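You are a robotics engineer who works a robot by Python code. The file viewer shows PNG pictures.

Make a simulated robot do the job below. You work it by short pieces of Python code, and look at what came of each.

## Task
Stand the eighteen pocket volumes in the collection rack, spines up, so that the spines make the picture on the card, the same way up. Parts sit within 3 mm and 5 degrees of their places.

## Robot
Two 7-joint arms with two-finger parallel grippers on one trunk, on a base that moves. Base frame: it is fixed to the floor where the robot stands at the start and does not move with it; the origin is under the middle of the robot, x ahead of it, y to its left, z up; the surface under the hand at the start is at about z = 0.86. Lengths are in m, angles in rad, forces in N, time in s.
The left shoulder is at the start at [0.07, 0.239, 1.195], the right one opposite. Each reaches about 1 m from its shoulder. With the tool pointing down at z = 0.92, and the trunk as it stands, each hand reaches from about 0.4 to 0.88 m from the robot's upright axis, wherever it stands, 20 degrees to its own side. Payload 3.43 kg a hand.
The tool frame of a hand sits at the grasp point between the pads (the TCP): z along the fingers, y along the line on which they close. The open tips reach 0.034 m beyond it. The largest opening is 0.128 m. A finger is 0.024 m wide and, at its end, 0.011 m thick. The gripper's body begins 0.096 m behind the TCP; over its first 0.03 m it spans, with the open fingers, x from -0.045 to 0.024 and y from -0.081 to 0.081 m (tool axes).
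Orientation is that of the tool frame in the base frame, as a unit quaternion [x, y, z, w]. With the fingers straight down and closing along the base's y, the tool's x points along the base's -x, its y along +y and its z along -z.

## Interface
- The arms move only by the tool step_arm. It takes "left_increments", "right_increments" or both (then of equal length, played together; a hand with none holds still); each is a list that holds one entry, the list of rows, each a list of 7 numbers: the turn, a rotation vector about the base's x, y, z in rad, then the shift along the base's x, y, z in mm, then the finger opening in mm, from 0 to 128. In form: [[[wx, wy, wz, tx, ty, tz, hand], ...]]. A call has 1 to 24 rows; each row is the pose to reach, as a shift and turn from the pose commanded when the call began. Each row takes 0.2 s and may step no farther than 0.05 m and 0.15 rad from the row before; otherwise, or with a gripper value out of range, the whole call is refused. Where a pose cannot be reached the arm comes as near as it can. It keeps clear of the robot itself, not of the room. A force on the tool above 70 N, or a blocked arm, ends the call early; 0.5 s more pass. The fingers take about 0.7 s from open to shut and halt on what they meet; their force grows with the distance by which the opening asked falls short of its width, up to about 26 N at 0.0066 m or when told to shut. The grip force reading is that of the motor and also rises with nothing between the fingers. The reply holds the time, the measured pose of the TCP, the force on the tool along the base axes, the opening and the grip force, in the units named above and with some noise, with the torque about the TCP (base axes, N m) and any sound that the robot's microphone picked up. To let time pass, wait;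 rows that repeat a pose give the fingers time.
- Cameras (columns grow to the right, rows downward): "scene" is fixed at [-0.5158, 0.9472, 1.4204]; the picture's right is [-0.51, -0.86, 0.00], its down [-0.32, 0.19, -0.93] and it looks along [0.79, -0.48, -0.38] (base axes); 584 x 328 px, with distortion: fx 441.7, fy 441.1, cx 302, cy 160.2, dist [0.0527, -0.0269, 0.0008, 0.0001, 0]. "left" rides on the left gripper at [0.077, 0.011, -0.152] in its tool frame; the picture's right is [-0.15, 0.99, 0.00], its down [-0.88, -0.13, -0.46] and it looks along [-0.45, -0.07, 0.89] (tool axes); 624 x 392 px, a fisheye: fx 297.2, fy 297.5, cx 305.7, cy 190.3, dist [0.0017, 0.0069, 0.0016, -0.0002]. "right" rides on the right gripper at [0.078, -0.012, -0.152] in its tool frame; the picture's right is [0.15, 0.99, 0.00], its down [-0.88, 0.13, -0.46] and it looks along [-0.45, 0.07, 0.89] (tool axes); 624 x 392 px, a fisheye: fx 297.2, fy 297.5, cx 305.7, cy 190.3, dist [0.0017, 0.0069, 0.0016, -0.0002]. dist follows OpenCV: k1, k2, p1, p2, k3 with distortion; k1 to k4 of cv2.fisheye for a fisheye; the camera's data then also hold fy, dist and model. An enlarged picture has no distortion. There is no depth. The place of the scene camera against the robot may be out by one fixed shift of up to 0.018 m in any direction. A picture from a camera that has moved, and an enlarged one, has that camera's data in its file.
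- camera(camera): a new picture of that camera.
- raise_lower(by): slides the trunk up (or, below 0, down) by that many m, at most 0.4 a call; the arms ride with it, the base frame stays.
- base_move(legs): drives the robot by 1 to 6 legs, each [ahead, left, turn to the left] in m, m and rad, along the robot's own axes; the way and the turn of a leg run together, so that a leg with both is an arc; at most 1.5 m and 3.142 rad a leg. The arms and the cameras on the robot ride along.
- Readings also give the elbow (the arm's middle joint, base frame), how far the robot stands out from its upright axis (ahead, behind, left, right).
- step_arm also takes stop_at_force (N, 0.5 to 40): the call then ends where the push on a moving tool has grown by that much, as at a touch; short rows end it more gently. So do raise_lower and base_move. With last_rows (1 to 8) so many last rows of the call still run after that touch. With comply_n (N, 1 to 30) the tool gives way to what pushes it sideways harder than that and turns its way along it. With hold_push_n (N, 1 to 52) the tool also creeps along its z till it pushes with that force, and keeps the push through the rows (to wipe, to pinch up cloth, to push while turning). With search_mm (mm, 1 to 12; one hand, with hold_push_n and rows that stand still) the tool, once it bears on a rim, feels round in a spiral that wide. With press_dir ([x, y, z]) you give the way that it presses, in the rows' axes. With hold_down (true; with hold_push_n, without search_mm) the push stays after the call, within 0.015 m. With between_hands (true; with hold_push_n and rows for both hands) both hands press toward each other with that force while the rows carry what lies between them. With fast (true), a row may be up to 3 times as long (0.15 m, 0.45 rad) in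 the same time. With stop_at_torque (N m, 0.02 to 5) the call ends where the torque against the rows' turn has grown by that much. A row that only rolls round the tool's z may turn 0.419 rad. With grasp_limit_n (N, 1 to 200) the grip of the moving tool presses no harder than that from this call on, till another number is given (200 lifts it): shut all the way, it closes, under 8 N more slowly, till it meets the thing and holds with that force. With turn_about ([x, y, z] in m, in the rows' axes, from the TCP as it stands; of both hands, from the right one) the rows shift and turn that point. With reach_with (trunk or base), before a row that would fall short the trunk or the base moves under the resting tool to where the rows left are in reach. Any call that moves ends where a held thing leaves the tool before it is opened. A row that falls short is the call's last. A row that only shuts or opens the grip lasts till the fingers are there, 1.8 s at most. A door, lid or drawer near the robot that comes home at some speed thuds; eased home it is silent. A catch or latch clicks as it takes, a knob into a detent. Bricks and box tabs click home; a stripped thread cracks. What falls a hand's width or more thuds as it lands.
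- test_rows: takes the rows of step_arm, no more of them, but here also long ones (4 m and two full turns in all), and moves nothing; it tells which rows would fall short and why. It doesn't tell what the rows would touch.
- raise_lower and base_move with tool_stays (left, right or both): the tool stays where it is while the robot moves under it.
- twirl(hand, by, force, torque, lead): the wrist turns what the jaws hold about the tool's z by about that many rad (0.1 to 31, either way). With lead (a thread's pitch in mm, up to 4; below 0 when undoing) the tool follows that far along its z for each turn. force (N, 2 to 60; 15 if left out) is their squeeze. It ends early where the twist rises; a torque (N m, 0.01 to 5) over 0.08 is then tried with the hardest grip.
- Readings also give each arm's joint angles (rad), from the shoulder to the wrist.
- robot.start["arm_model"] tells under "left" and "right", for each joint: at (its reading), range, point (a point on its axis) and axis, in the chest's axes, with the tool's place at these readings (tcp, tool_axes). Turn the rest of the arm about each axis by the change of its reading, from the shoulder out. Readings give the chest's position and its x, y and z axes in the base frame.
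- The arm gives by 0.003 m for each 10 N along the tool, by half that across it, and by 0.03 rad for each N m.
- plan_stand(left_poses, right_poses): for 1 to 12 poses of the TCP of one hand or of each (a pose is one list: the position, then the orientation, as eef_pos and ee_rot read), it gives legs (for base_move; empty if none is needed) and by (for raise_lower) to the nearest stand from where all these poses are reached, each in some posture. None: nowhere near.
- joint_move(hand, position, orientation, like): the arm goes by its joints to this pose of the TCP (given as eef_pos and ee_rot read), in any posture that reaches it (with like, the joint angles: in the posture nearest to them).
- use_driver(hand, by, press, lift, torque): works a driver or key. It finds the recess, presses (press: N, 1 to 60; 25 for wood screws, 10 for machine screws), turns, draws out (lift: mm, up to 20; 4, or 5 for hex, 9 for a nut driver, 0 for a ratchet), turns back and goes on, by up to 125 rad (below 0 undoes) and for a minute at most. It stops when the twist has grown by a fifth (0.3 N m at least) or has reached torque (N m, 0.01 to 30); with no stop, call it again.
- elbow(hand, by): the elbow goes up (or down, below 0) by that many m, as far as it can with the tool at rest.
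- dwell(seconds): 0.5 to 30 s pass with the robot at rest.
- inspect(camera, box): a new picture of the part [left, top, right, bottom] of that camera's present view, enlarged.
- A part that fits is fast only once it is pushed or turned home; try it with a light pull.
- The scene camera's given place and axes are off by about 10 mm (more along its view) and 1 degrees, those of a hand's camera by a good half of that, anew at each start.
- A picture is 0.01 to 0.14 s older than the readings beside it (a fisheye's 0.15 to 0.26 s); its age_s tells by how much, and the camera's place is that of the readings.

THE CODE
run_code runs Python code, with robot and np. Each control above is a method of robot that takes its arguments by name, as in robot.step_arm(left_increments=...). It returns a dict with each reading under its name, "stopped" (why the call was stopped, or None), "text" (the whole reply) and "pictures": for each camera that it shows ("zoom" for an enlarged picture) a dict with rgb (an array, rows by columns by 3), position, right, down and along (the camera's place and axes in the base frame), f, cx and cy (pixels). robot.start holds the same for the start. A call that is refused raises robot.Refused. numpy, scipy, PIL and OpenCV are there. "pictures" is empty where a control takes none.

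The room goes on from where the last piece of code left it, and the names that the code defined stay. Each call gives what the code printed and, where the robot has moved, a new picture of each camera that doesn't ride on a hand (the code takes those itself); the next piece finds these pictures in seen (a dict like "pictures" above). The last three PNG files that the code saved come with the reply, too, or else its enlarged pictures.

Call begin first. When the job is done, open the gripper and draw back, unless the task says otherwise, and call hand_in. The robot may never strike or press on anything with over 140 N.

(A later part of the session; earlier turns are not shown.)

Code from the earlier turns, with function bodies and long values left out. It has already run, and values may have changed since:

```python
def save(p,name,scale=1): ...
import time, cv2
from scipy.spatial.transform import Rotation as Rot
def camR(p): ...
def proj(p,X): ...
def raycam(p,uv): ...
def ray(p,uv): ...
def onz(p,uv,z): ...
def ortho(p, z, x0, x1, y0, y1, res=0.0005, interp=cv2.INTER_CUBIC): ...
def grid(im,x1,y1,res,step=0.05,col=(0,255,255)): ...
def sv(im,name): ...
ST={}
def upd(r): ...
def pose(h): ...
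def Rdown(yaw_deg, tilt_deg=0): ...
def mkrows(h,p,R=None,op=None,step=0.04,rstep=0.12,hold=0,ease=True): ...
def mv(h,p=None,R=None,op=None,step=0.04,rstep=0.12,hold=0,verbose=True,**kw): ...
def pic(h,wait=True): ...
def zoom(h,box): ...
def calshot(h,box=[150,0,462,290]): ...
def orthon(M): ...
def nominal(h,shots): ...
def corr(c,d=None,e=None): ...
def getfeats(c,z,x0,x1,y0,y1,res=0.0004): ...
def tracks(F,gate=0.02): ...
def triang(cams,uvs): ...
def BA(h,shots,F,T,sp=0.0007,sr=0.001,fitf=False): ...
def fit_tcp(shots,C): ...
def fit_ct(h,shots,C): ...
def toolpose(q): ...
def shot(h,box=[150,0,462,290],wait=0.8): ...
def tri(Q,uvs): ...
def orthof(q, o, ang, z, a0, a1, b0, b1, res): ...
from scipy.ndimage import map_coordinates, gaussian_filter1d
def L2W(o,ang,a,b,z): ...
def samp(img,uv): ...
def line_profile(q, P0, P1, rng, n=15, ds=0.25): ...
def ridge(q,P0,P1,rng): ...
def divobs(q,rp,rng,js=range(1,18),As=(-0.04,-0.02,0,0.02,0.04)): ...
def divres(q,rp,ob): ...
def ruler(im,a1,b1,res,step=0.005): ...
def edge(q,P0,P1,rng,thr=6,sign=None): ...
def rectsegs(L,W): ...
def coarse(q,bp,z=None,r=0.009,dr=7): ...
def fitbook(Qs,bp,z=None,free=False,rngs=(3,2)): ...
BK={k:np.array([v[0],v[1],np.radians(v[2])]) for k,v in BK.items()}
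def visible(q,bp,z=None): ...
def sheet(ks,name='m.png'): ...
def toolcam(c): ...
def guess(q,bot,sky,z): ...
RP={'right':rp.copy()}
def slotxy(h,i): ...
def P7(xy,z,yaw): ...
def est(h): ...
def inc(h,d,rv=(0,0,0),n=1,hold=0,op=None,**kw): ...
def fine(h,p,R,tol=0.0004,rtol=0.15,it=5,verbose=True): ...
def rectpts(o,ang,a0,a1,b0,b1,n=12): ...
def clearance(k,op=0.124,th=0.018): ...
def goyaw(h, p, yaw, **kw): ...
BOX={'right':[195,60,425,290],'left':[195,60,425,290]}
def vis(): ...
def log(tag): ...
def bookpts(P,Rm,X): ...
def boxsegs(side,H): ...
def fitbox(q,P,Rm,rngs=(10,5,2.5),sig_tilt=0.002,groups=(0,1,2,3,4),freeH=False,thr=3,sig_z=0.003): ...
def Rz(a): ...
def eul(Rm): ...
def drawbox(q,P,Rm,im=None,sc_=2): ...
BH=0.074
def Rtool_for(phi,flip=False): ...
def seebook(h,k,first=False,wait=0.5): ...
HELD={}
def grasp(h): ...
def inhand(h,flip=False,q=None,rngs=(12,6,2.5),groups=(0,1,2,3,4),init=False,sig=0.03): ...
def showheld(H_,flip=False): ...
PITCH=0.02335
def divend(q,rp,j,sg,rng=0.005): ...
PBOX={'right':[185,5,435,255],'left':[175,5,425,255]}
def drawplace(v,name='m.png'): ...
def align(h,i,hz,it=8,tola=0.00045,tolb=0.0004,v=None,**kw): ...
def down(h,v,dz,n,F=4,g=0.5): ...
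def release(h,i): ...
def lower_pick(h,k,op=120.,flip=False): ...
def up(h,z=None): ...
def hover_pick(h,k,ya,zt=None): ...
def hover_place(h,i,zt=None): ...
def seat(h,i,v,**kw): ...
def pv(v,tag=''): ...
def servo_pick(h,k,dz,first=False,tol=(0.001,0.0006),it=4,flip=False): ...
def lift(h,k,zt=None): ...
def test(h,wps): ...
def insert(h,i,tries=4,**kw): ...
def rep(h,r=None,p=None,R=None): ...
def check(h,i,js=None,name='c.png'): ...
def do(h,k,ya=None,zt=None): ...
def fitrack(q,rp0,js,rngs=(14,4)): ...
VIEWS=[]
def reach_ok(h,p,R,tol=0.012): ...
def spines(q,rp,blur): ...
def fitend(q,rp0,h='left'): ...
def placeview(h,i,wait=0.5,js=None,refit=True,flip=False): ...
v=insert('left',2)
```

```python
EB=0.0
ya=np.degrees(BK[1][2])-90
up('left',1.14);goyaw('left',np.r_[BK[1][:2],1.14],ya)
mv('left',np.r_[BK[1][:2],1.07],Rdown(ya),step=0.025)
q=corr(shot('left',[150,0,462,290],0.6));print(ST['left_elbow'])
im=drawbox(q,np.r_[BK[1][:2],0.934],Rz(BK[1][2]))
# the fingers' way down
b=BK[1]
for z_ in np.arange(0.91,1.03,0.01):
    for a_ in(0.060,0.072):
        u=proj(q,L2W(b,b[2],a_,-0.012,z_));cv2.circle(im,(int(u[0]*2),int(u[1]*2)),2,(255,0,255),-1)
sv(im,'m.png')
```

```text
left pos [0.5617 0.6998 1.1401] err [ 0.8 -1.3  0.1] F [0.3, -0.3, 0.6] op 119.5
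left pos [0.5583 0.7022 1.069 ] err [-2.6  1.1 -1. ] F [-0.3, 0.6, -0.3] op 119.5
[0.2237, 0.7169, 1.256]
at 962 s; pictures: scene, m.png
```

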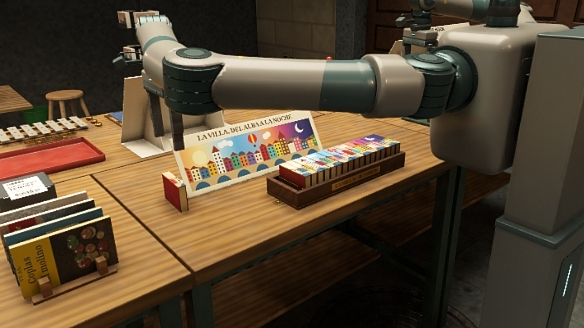

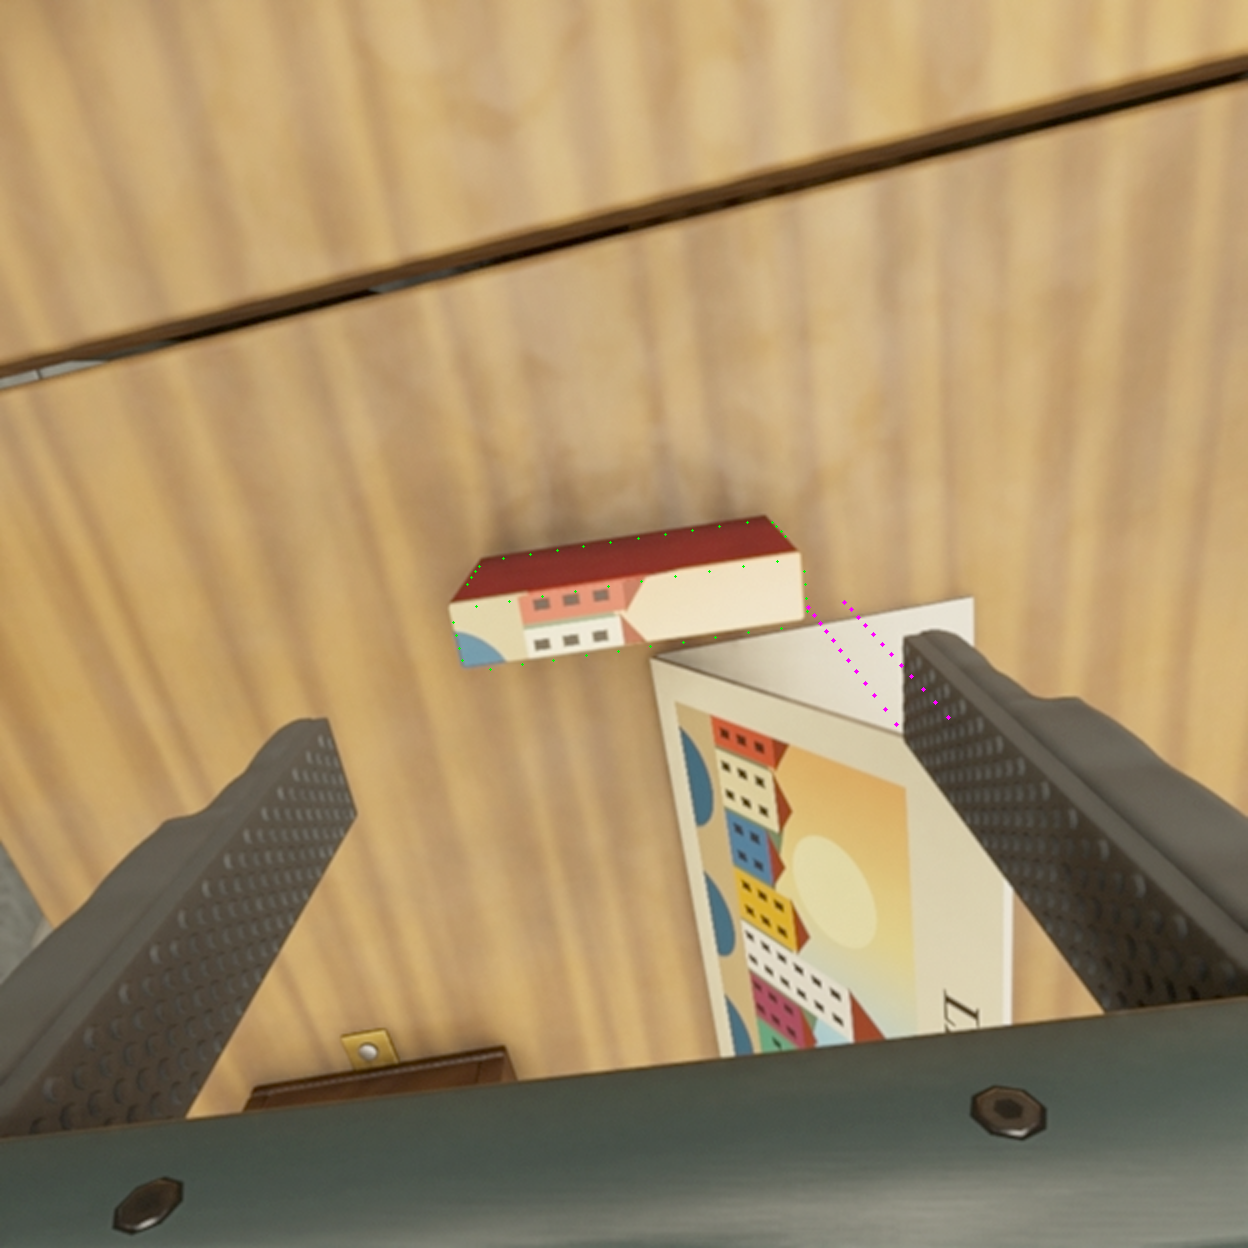

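```python
E_=(onz(q,[(326,328.5),(486.5,299)],0.862)-np.r_[b[:2],0])@Rz(b[2]);print(E_);assert E_[:,1].max()<-0.025
r=mv('left',np.r_[BK[1][:2],0.982],Rdown(ya),op=120.,step=0.01,stop_at_force=3);assert not r['stopped']
lower_pick('left',1);lift('left',1,1.14)
hover_place('left',1,1.14);v=insert('left',1)
drawplace(v)
```

```text
[[ 0.0049 -0.0359  0.862 ]
 [ 0.1315 -0.0305  0.862 ]]
left pos [0.563  0.6986 0.9848] err [ 2.1 -2.5  2.8] F [-0.5, 0.0, -0.4] op 119.5
  servo 1 [-0.98  4.64 -6.88] [-0.03  0.2   0.21] {0: (10, 0.71), 1: (10, 0.4), 2: (10, 0.08), 3: (8, 0.17), 4: (8, 0.27)}
  servo 1 [-0.37  0.08  0.66] [-0.05  0.14  0.21] 
  servo 1 [ 0.34 -0.73  0.3 ] [-0.    0.17  0.23] 
  servo 1 [-0.02 -0.68 -0.52] [ 0.07  0.17 -0.28] 
  servo 1 [-0.46 -0.37 -0.12] [0.04 0.13 0.21] 
left pos [0.5613 0.7018 0.9431] F [-0.5, 0.3, 1.0] op 109.4
  held (array([-2.03, -0.11, 10.27]), array([-0.01,  0.09,  0.16])) {0: (10, 0.31), 1: (10, 1.18), 2: (10, 0.1), 3: (8, 0.18), 4: (8, 0.23)}
left pos [0.4293 0.4363 1.14  ] err [-2.3  0.5  0. ] F [0.0, 0.1, -1.4] op 109.4
left pos [0.4331 0.4351 1.0591] err [ 1.5 -0.7  4.1] F [0.5, -0.4, -1.7] op 109.4
  joints [1.813, 1.131, -1.595, 2.363, 1.777, -1.634, -0.326]
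  high e [ 1.13  1.91 68.8 ] rot [0.11 0.1  0.32] slip [-0.18 -0.01 -0.2 ] n 19128 1.65 0
  align e [1.09 2.35 9.38] rot [ 0.08  0.06 -0.17] slip [-0.1   0.02 -0.07] n 15743 2.43 0
  align e [1.34 0.3  4.78] rot [ 0.01  0.12 -0.2 ] slip [-0.1   0.   -0.13] n 15206 3.23 0
  align e [0.18 1.02 5.65] rot [ 0.04  0.11 -0.2 ] slip [-0.11  0.01 -0.11] n 15189 2.34 0
  align e [-0.65  0.35  5.98] rot [-0.26 -0.17  0.24] slip [-0.08  0.01 -0.06] n 15508 2.49 0
  align e [-0.7   0.36  6.  ] rot [-0.27 -0.18  0.23] slip [-0.07  0.02 -0.06] n 15510 2.4 0
  align e [ 0.01 -1.01  6.17] rot [ 0.03  0.3  -0.28] slip [-0.11  0.01 -0.13] n 15455 2.39 0
  align e [ 0.64 -0.43  6.05] rot [-0.23  0.02  0.19] slip [-0.11  0.01 -0.13] n 15569 2.56 0
  align e [0.31 0.19 7.05] rot [ 0.17 -0.13 -0.18] slip [-0.07 -0.01 -0.13] n 15485 2.55 0
left pos [0.432  0.4325 0.9818] F [0.7, 0.5, -0.5] op 109.4
  entry e [-0.46 -0.12 -8.75] rot [-0.01 -0.18 -0.13] slip [-0.14  0.01 -0.11] n 13467 1.52 0
left pos [0.4327 0.4332 0.9566] F [0.6, -0.4, -1.3] op 109.4
  deep e [  0.49   0.45 -33.6 ] rot [ 0.02 -0.16 -0.08] slip [-0.22  0.01 -0.09] n 6633 1.08 0
left pos [0.4312 0.4335 0.9509] F [0.7, 0.4, -0.4] op 109.4 STOP stopped in row 8 (left hand): the force on the tool changed by as much as w
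  deep e [ -0.96  -0.6  -39.  ] rot [-0.05 -0.13 -0.09] slip [-0.17  0.   -0.13] n 6633 1.08 0
at 1004 s; pictures: scene, held.png, m.png
```

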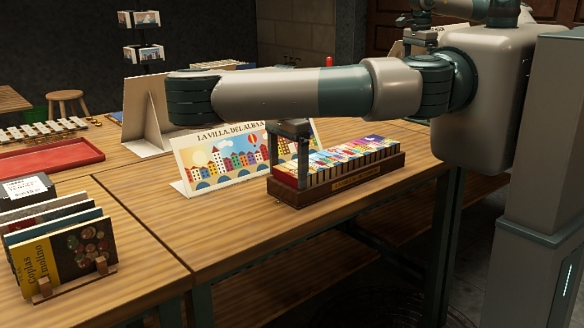

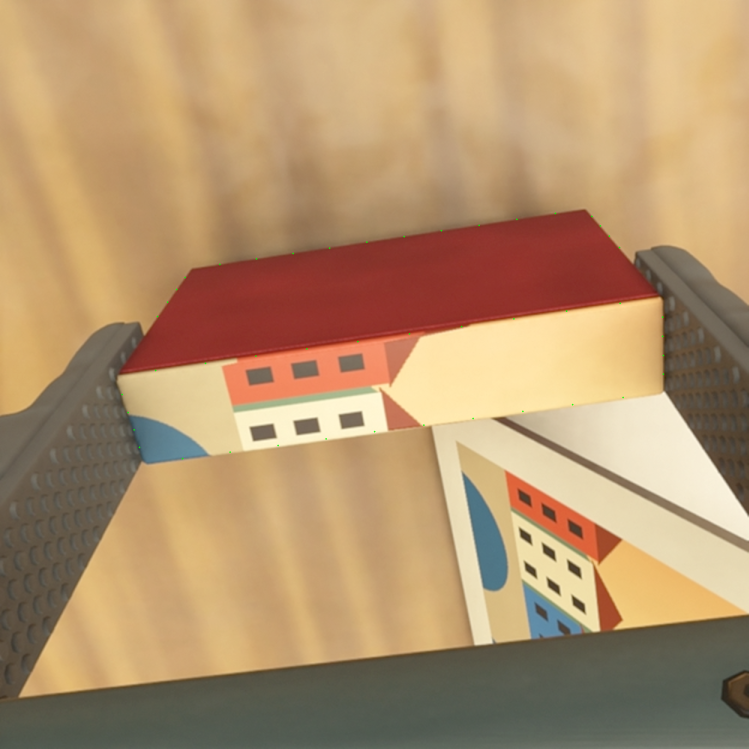

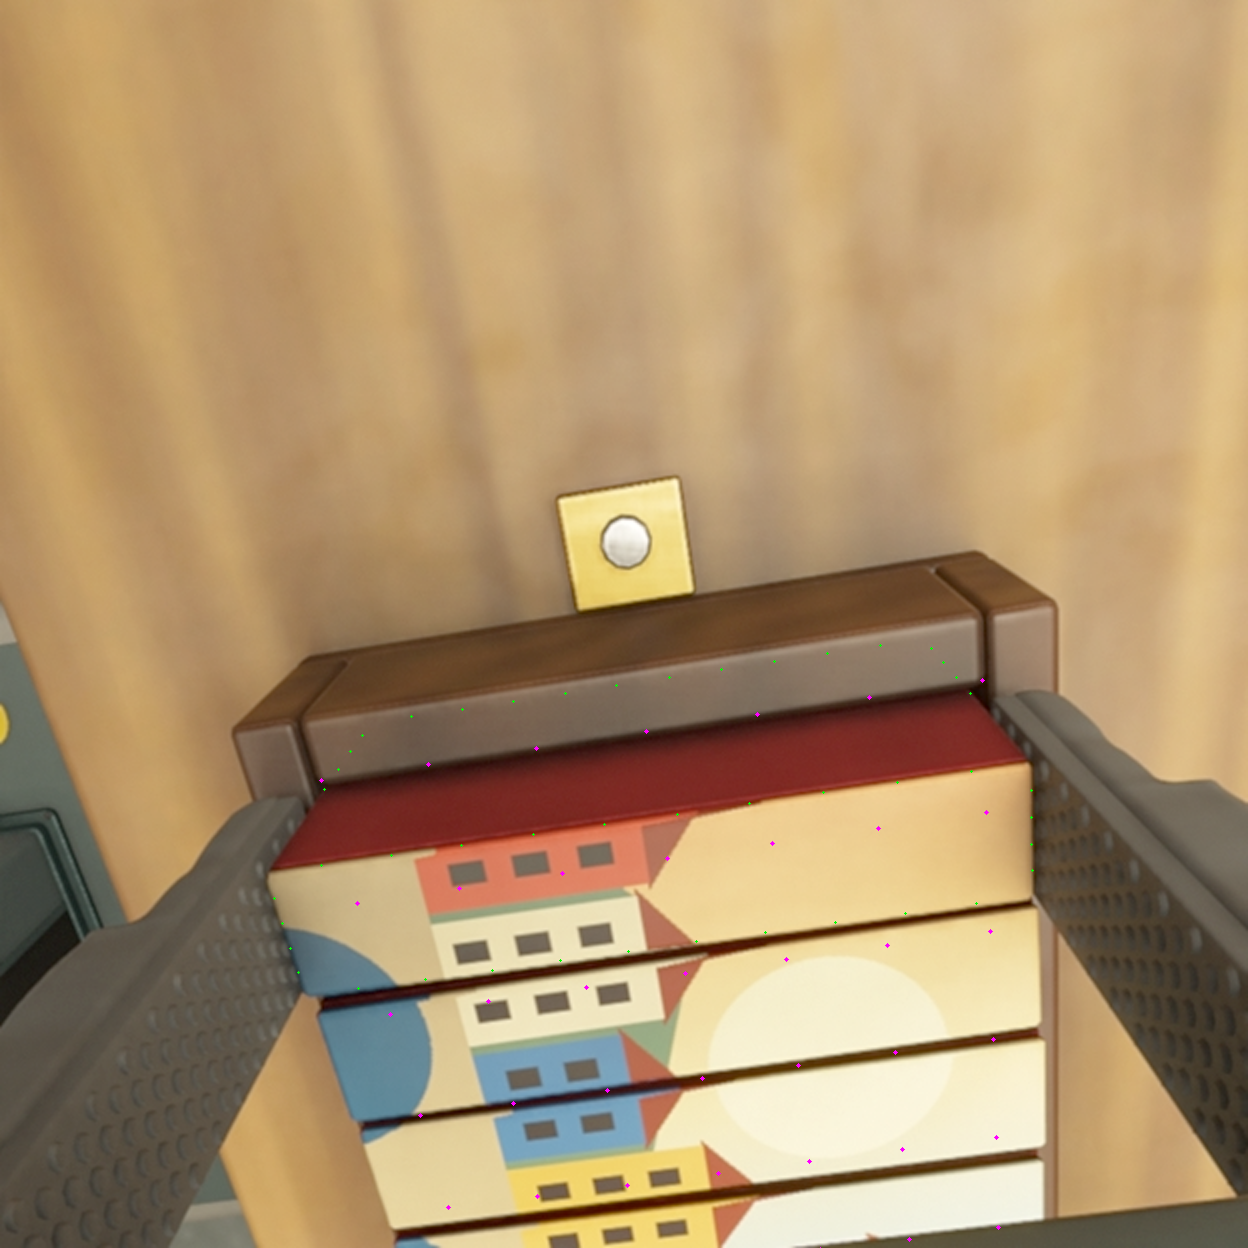

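```python
release('left',1);up('left',1.12)
r_=RP['left'];res={}
for i0,rng_ in((4,range(1,7)),(10,range(7,13)),(16,range(13,19))):
    xy=slotxy('left',i0+2.2)
    goyaw('left',np.r_[xy,1.075],-80)
    q=corr(shot('left',[200,10,410,220],0.7))
    for i in rng_:
        S0=L2W(r_,r_[2],0,(9.5-i)*PITCH,r_[4]+0.0346)
        b=coarse(q,np.r_[S0[:2],r_[2]],z=S0[2],r=0.004,dr=0)
        P,Rm,_,info=fitbox(q,np.r_[b[:2],S0[2]],Rz(r_[2]),rngs=(3,2),sig_tilt=0.0005,groups=(0,1,3))
        print(i,np.round(Rz(r_[2]).T@(P-S0)*1000,1),eul(Rz(r_[2]).T@Rm)[2],info)
goyaw('left',[0.56,0.25,1.19],10)
q=corr(shot('left',[130,0,490,300],0.7));save(q,'top.png',1.5)
sv(orthof(q,r_,r_[2],r_[4]+0.0346,-0.085,0.085,-0.24,0.24,0.00035),'o.png')
goyaw('left',[0.40,0.66,1.22],-20)
mv('right',[0.56,-0.22,1.20],Rdown(-60))
inc('left',[0,0,0],n=2,op=128.);inc('right',[0,0,0],n=2,op=128.)
upd(robot.dwell(seconds=2))
save(zoom('scene',[165,100,415,240]),'z.png',2)
```

```text
left pos [0.431  0.4332 0.9879] F [0.4, -0.5, 0.1] op 119.6
left pos [0.4547 0.3111 1.0766] err [ 0.8 -0.6  1.6] F [0.7, -0.2, -0.9] op 119.6
1 [-4.4 -2.  -0. ] 0.6 {0: (9, 0.23), 3: (3, 0.13)}
2 [-0.1  0.8 -1.2] 0.5 {0: (10, 0.3), 1: (9, 0.48), 3: (8, 0.12)}
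3 [ 0.5  1.1 -0.4] 0.07 {0: (10, 0.08), 1: (10, 0.33), 3: (8, 0.03)}
4 [ 0.3  0.9 -1.4] -0.09 {0: (10, 0.23), 1: (10, 0.7), 3: (8, 0.08)}
5 [-0.3  0.7 -1.3] 0.06 {0: (10, 0.64), 1: (10, 0.24), 3: (8, 0.23)}
6 [ 0.1  0.  -0.4] 0.01 {0: (10, 0.3), 1: (10, 0.16), 3: (8, 0.1)}
left pos [0.4771 0.1725 1.0716] err [-1.4 -1.3 -3.4] F [0.7, -0.7, 0.0] op 119.6
7 [-4.3 -2.  -0. ] -0.03 {0: (7, 0.12), 3: (2, 0.01)}
8 [0.3 0.5 1. ] -0.22 {0: (10, 0.05), 1: (7, 0.34), 3: (7, 0.06)}
9 [1.5 0.9 0.1] -0.09 {0: (10, 0.36), 1: (10, 0.35), 3: (8, 0.11)}
10 [0.6 0.1 0.2] 0.01 {0: (10, 0.53), 1: (10, 0.24), 3: (8, 0.08)}
11 [1.1 0.4 1.2] -0.13 {0: (10, 0.24), 1: (10, 0.23), 3: (8, 0.18)}
12 [-0.2 -0.3  0.6] 0.17 {0: (10, 0.35), 1: (10, 0.28), 3: (8, 0.09)}
left pos [0.5018 0.0383 1.0761] err [-1.3  2.4  1.1] F [-0.8, 1.4, -0.8] op 119.6
13 [-3.6 -2.   0. ] -0.07 {0: (10, 0.12), 3: (3, 0.05)}
14 [ 0.5  0.8 -0.6] 0.02 {0: (10, 0.05), 1: (10, 0.15), 3: (8, 0.1)}
15 [ 1.1  0.5 -0.5] -0.11 {0: (10, 0.14), 1: (10, 0.16), 3: (8, 0.03)}
16 [-0.1 -0.5  1.1] -0.02 {0: (10, 0.13), 1: (10, 0.17), 3: (8, 0.08)}
17 [ 1.7 -0.3  0.1] 0.01 {0: (10, 0.18), 1: (10, 0.12), 3: (8, 0.03)}
18 [ 1.1 -0.   0.1] -0.1 {0: (10, 0.17), 1: (10, 0.72), 3: (8, 0.11)}
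left pos [0.5599 0.248  1.1898] err [-0.1 -2.  -0.2] F [-0.2, -0.4, -0.3] op 119.6
left pos [0.4016 0.6632 1.2235] err [1.6 3.2 3.5] F [-0.2, 0.7, 0.9] op 119.6
right pos [ 0.5601 -0.22    1.1964] err [ 0.1  0.  -3.6] F [-0.4, -0.4, -0.3] op 120.5
at 1030 s; pictures: scene, top.png, o.png, z.png
```

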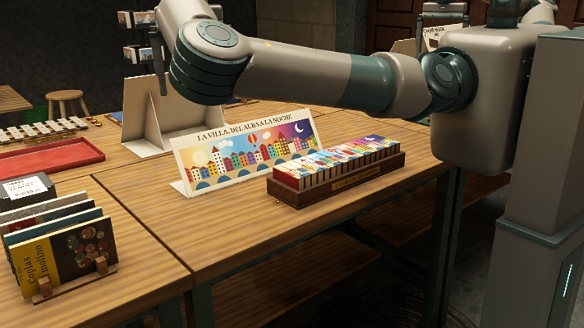

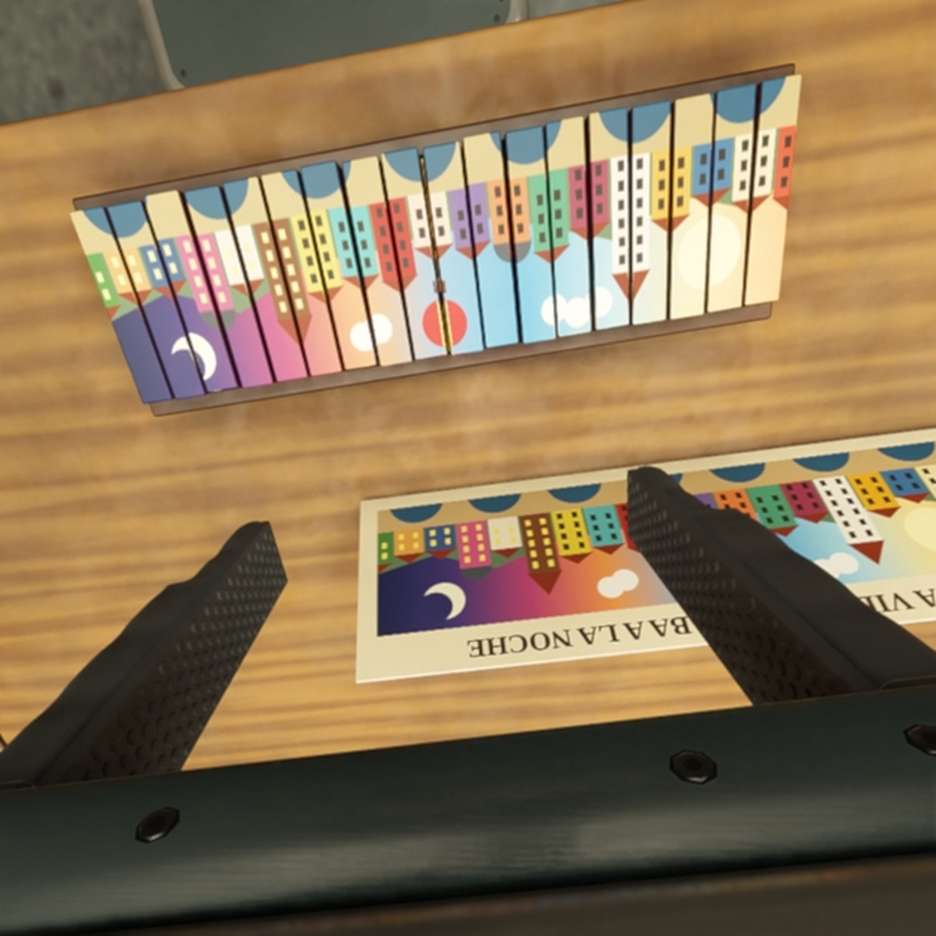

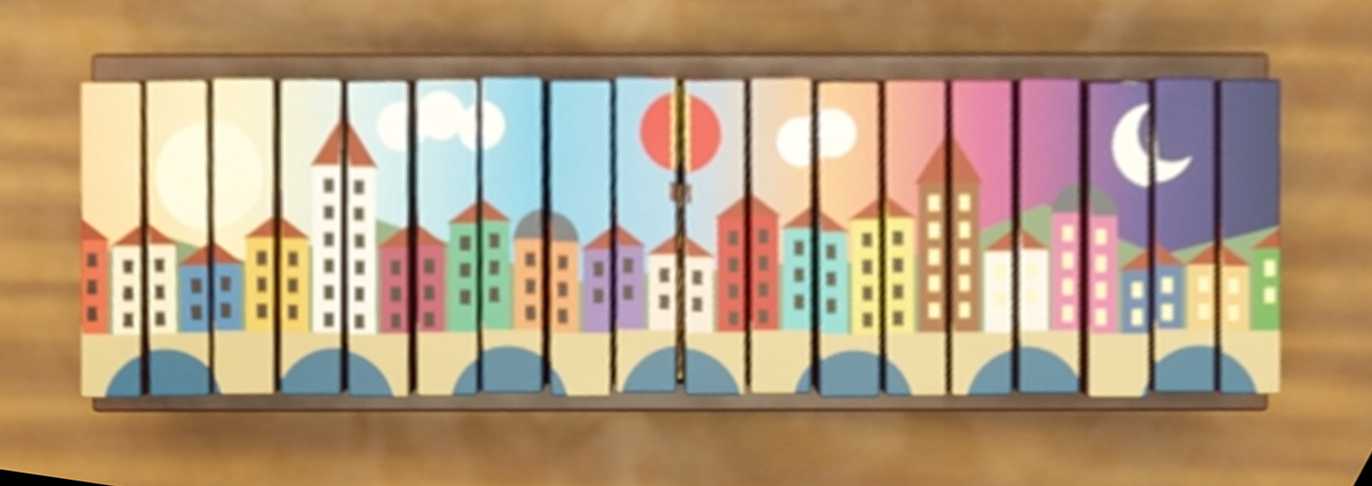

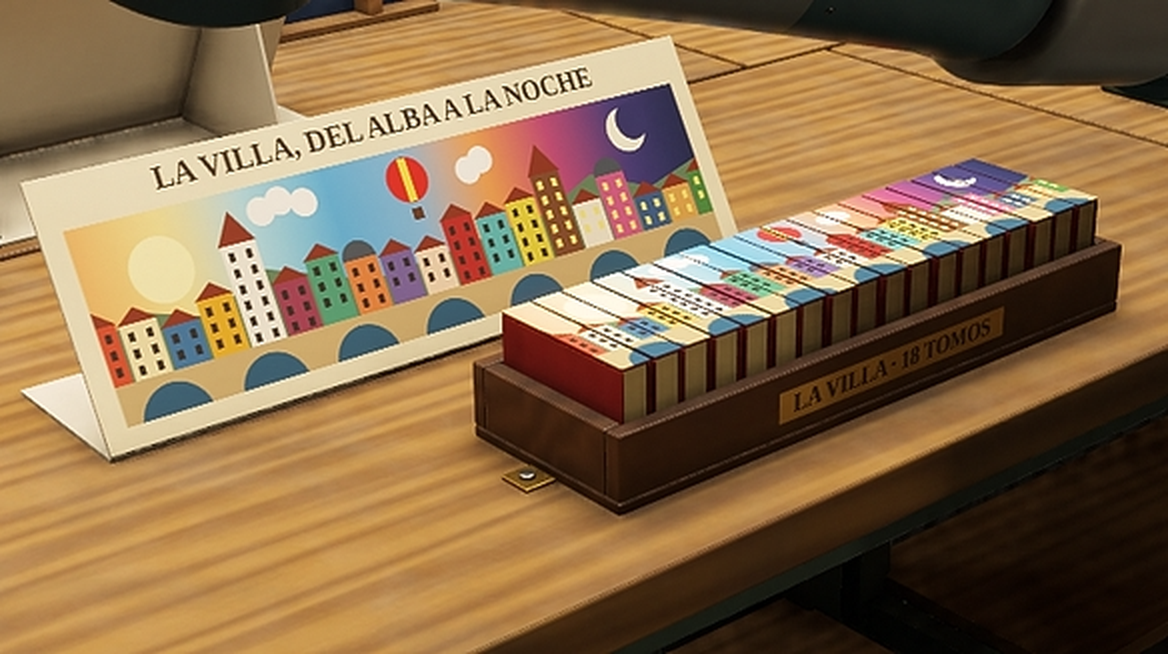

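```python
out=[]
for i in range(1,19):
    S0=L2W(r_,r_[2],0,(9.5-i)*PITCH,r_[4]+0.0346)
    P,Rm,_,info=fitbox(q,S0,Rz(r_[2]),rngs=(2,1.5),sig_tilt=0.0005,groups=(0,1,3),sig_z=0.0005)
    out.append(np.r_[Rz(r_[2]).T@(P-S0)*1000,eul(Rz(r_[2]).T@Rm)[2]]);print(i,np.round(out[-1],1),info)
out=np.array(out);print(np.abs(out-out.mean(0)).max(0))
```

```text
1 [ 1.4  0.5 -0.3  0.5] {0: (10, 0.06), 1: (3, 0.67), 3: (8, 0.18)}
2 [ 2.   0.7 -0.3  0.3] {0: (10, 0.02), 1: (3, 0.02), 3: (8, 0.09)}
code14:11: RuntimeWarning: invalid value encountered in divide
  uv=proj(q,P);t=uv[-1]-uv[0];t/=np.linalg.norm(t);nrm=np.array([-t[1],t[0]])
Traceback (most recent call last):
  File "code62", line 5, in <module>
    P,Rm,_,info=fitbox(q,S0,Rz(r_[2]),rngs=(2,1.5),sig_tilt=0.0005,groups=(0,1,3),sig_z=0.0005)
                ~~~~~~^^^^^^^^^^^^^^^^^^^^^^^^^^^^^^^^^^^^^^^^^^^^^^^^^^^^^^^^^^^^^^^^^^^^^^^^^
  File "code25", line 36, in fitbox
    s=least_squares(f,x,x_scale=[1e-3]*3+[1e-2]*3+[1e-3],loss=loss);x=s.x
  File "code25", line 33, in f
    return np.r_[((proj(q,bookpts(Pc,Rc,S_[I].mean(1)))-U)*N).sum(1),0.3*x_[3]/sig_tilt,0.3*x_[4]/min(sig_tilt,0.004),x_[6]*(1 if freeH else 1e5),0.3*x_[2]/sig_z]
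                                        ~~^^^
IndexError: arrays used as indices must be of integer (or boolean) type
at 1030 s; pictures: none, as the robot has not moved
```

```python
res_=0.0001
o=orthof(q,r_,r_[2],r_[4]+0.0346,-0.07,0.07,-0.225,0.225,res_).astype(np.float32)
def ed(pr,c,w):
    g=np.linalg.norm(gaussian_filter1d(pr,3,axis=0,order=1),axis=1);lo=int(c-w);return lo+np.argmax(g[lo:int(c+w)])
out=[]
for i in range(1,19):
    c=(0.225-(9.5-i)*PITCH)/res_;pr=o[:,int(c-60):int(c+60)].mean(1)
    a=0.07-res_*(ed(pr,150,40)+ed(pr,1250,40))/2
    pr=o[1040:1070].mean(0);b=(c-(ed(pr,c-100,16)+ed(pr,c+100,16))/2)*res_
    out.append([a*1000,b*1000])
out=np.array(out);print(np.round(out-np.median(out,0),1).T)
```

```text
[[-1.1 -0.8  2.7 -0.6 -0.4 -0.7  0.3  2.   0.2 -0.2  2.9 -0.5  2.   2.3  2.8  1.5 -0.6 -0.2]
 [-0.3  0.   0.1 -0.  -0.6  0.7 -0.4  0.7 -0.8 -0.5 -0.8  0.3  0.4  0.5  0.3 -0.4 -0.1  0.2]]
at 1030 s; pictures: none, as the robot has not moved
```

```python
im=o.astype(np.uint8).copy();T_=[];B_=[]
for i in range(1,19):
    c=(0.225-(9.5-i)*PITCH)/res_;pr=o[:,int(c-60):int(c+60)].mean(1)
    t_,b_=ed(pr,150,40),ed(pr,1250,40);T_.append(70-t_*0.1);B_.append(70-b_*0.1)
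    for y_ in(t_,b_): cv2.line(im,(int(c-50),int(y_)),(int(c+50),int(y_)),(0,255,0),3)
print(np.round(T_,1));print(np.round(B_,1))
st=np.vstack([im[20:260,:2250],im[1140:1380,:2250],im[20:260,2250:4500],im[1140:1380,2250:4500]])
sv(cv2.resize(st,None,fx=0.65,fy=0.65,interpolation=cv2.INTER_AREA),'m.png')
```

```text
[56.3 56.9 57.6 57.3 56.6 57.2 57.9 56.8 57.8 57.  57.7 56.3 56.7 56.8 57.3 56.3 57.2 57.9]
[-58.9 -58.9 -52.6 -58.9 -57.8 -58.9 -57.7 -53.2 -57.7 -57.8 -52.2 -57.7 -53.  -52.5 -52.  -53.6 -58.8 -58.7]
at 1030 s; pictures: m.png
```

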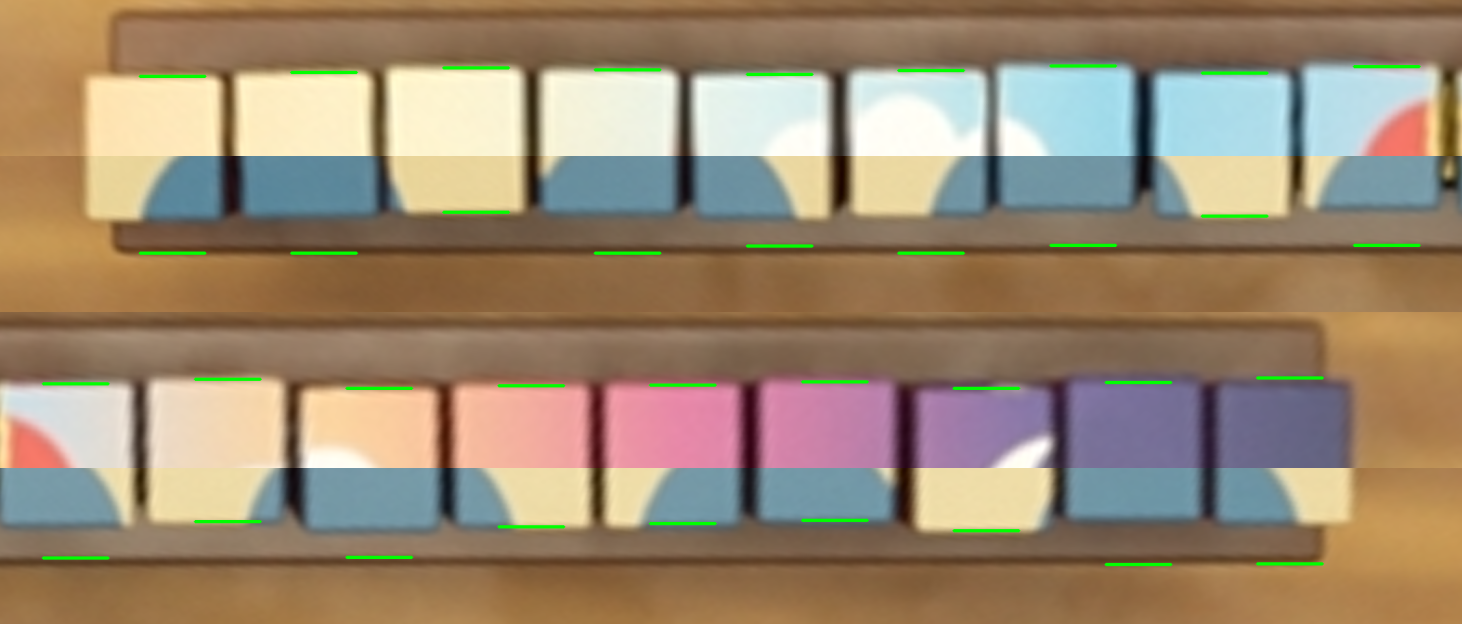

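Request:
hand_in()

```text
Handed in.
```

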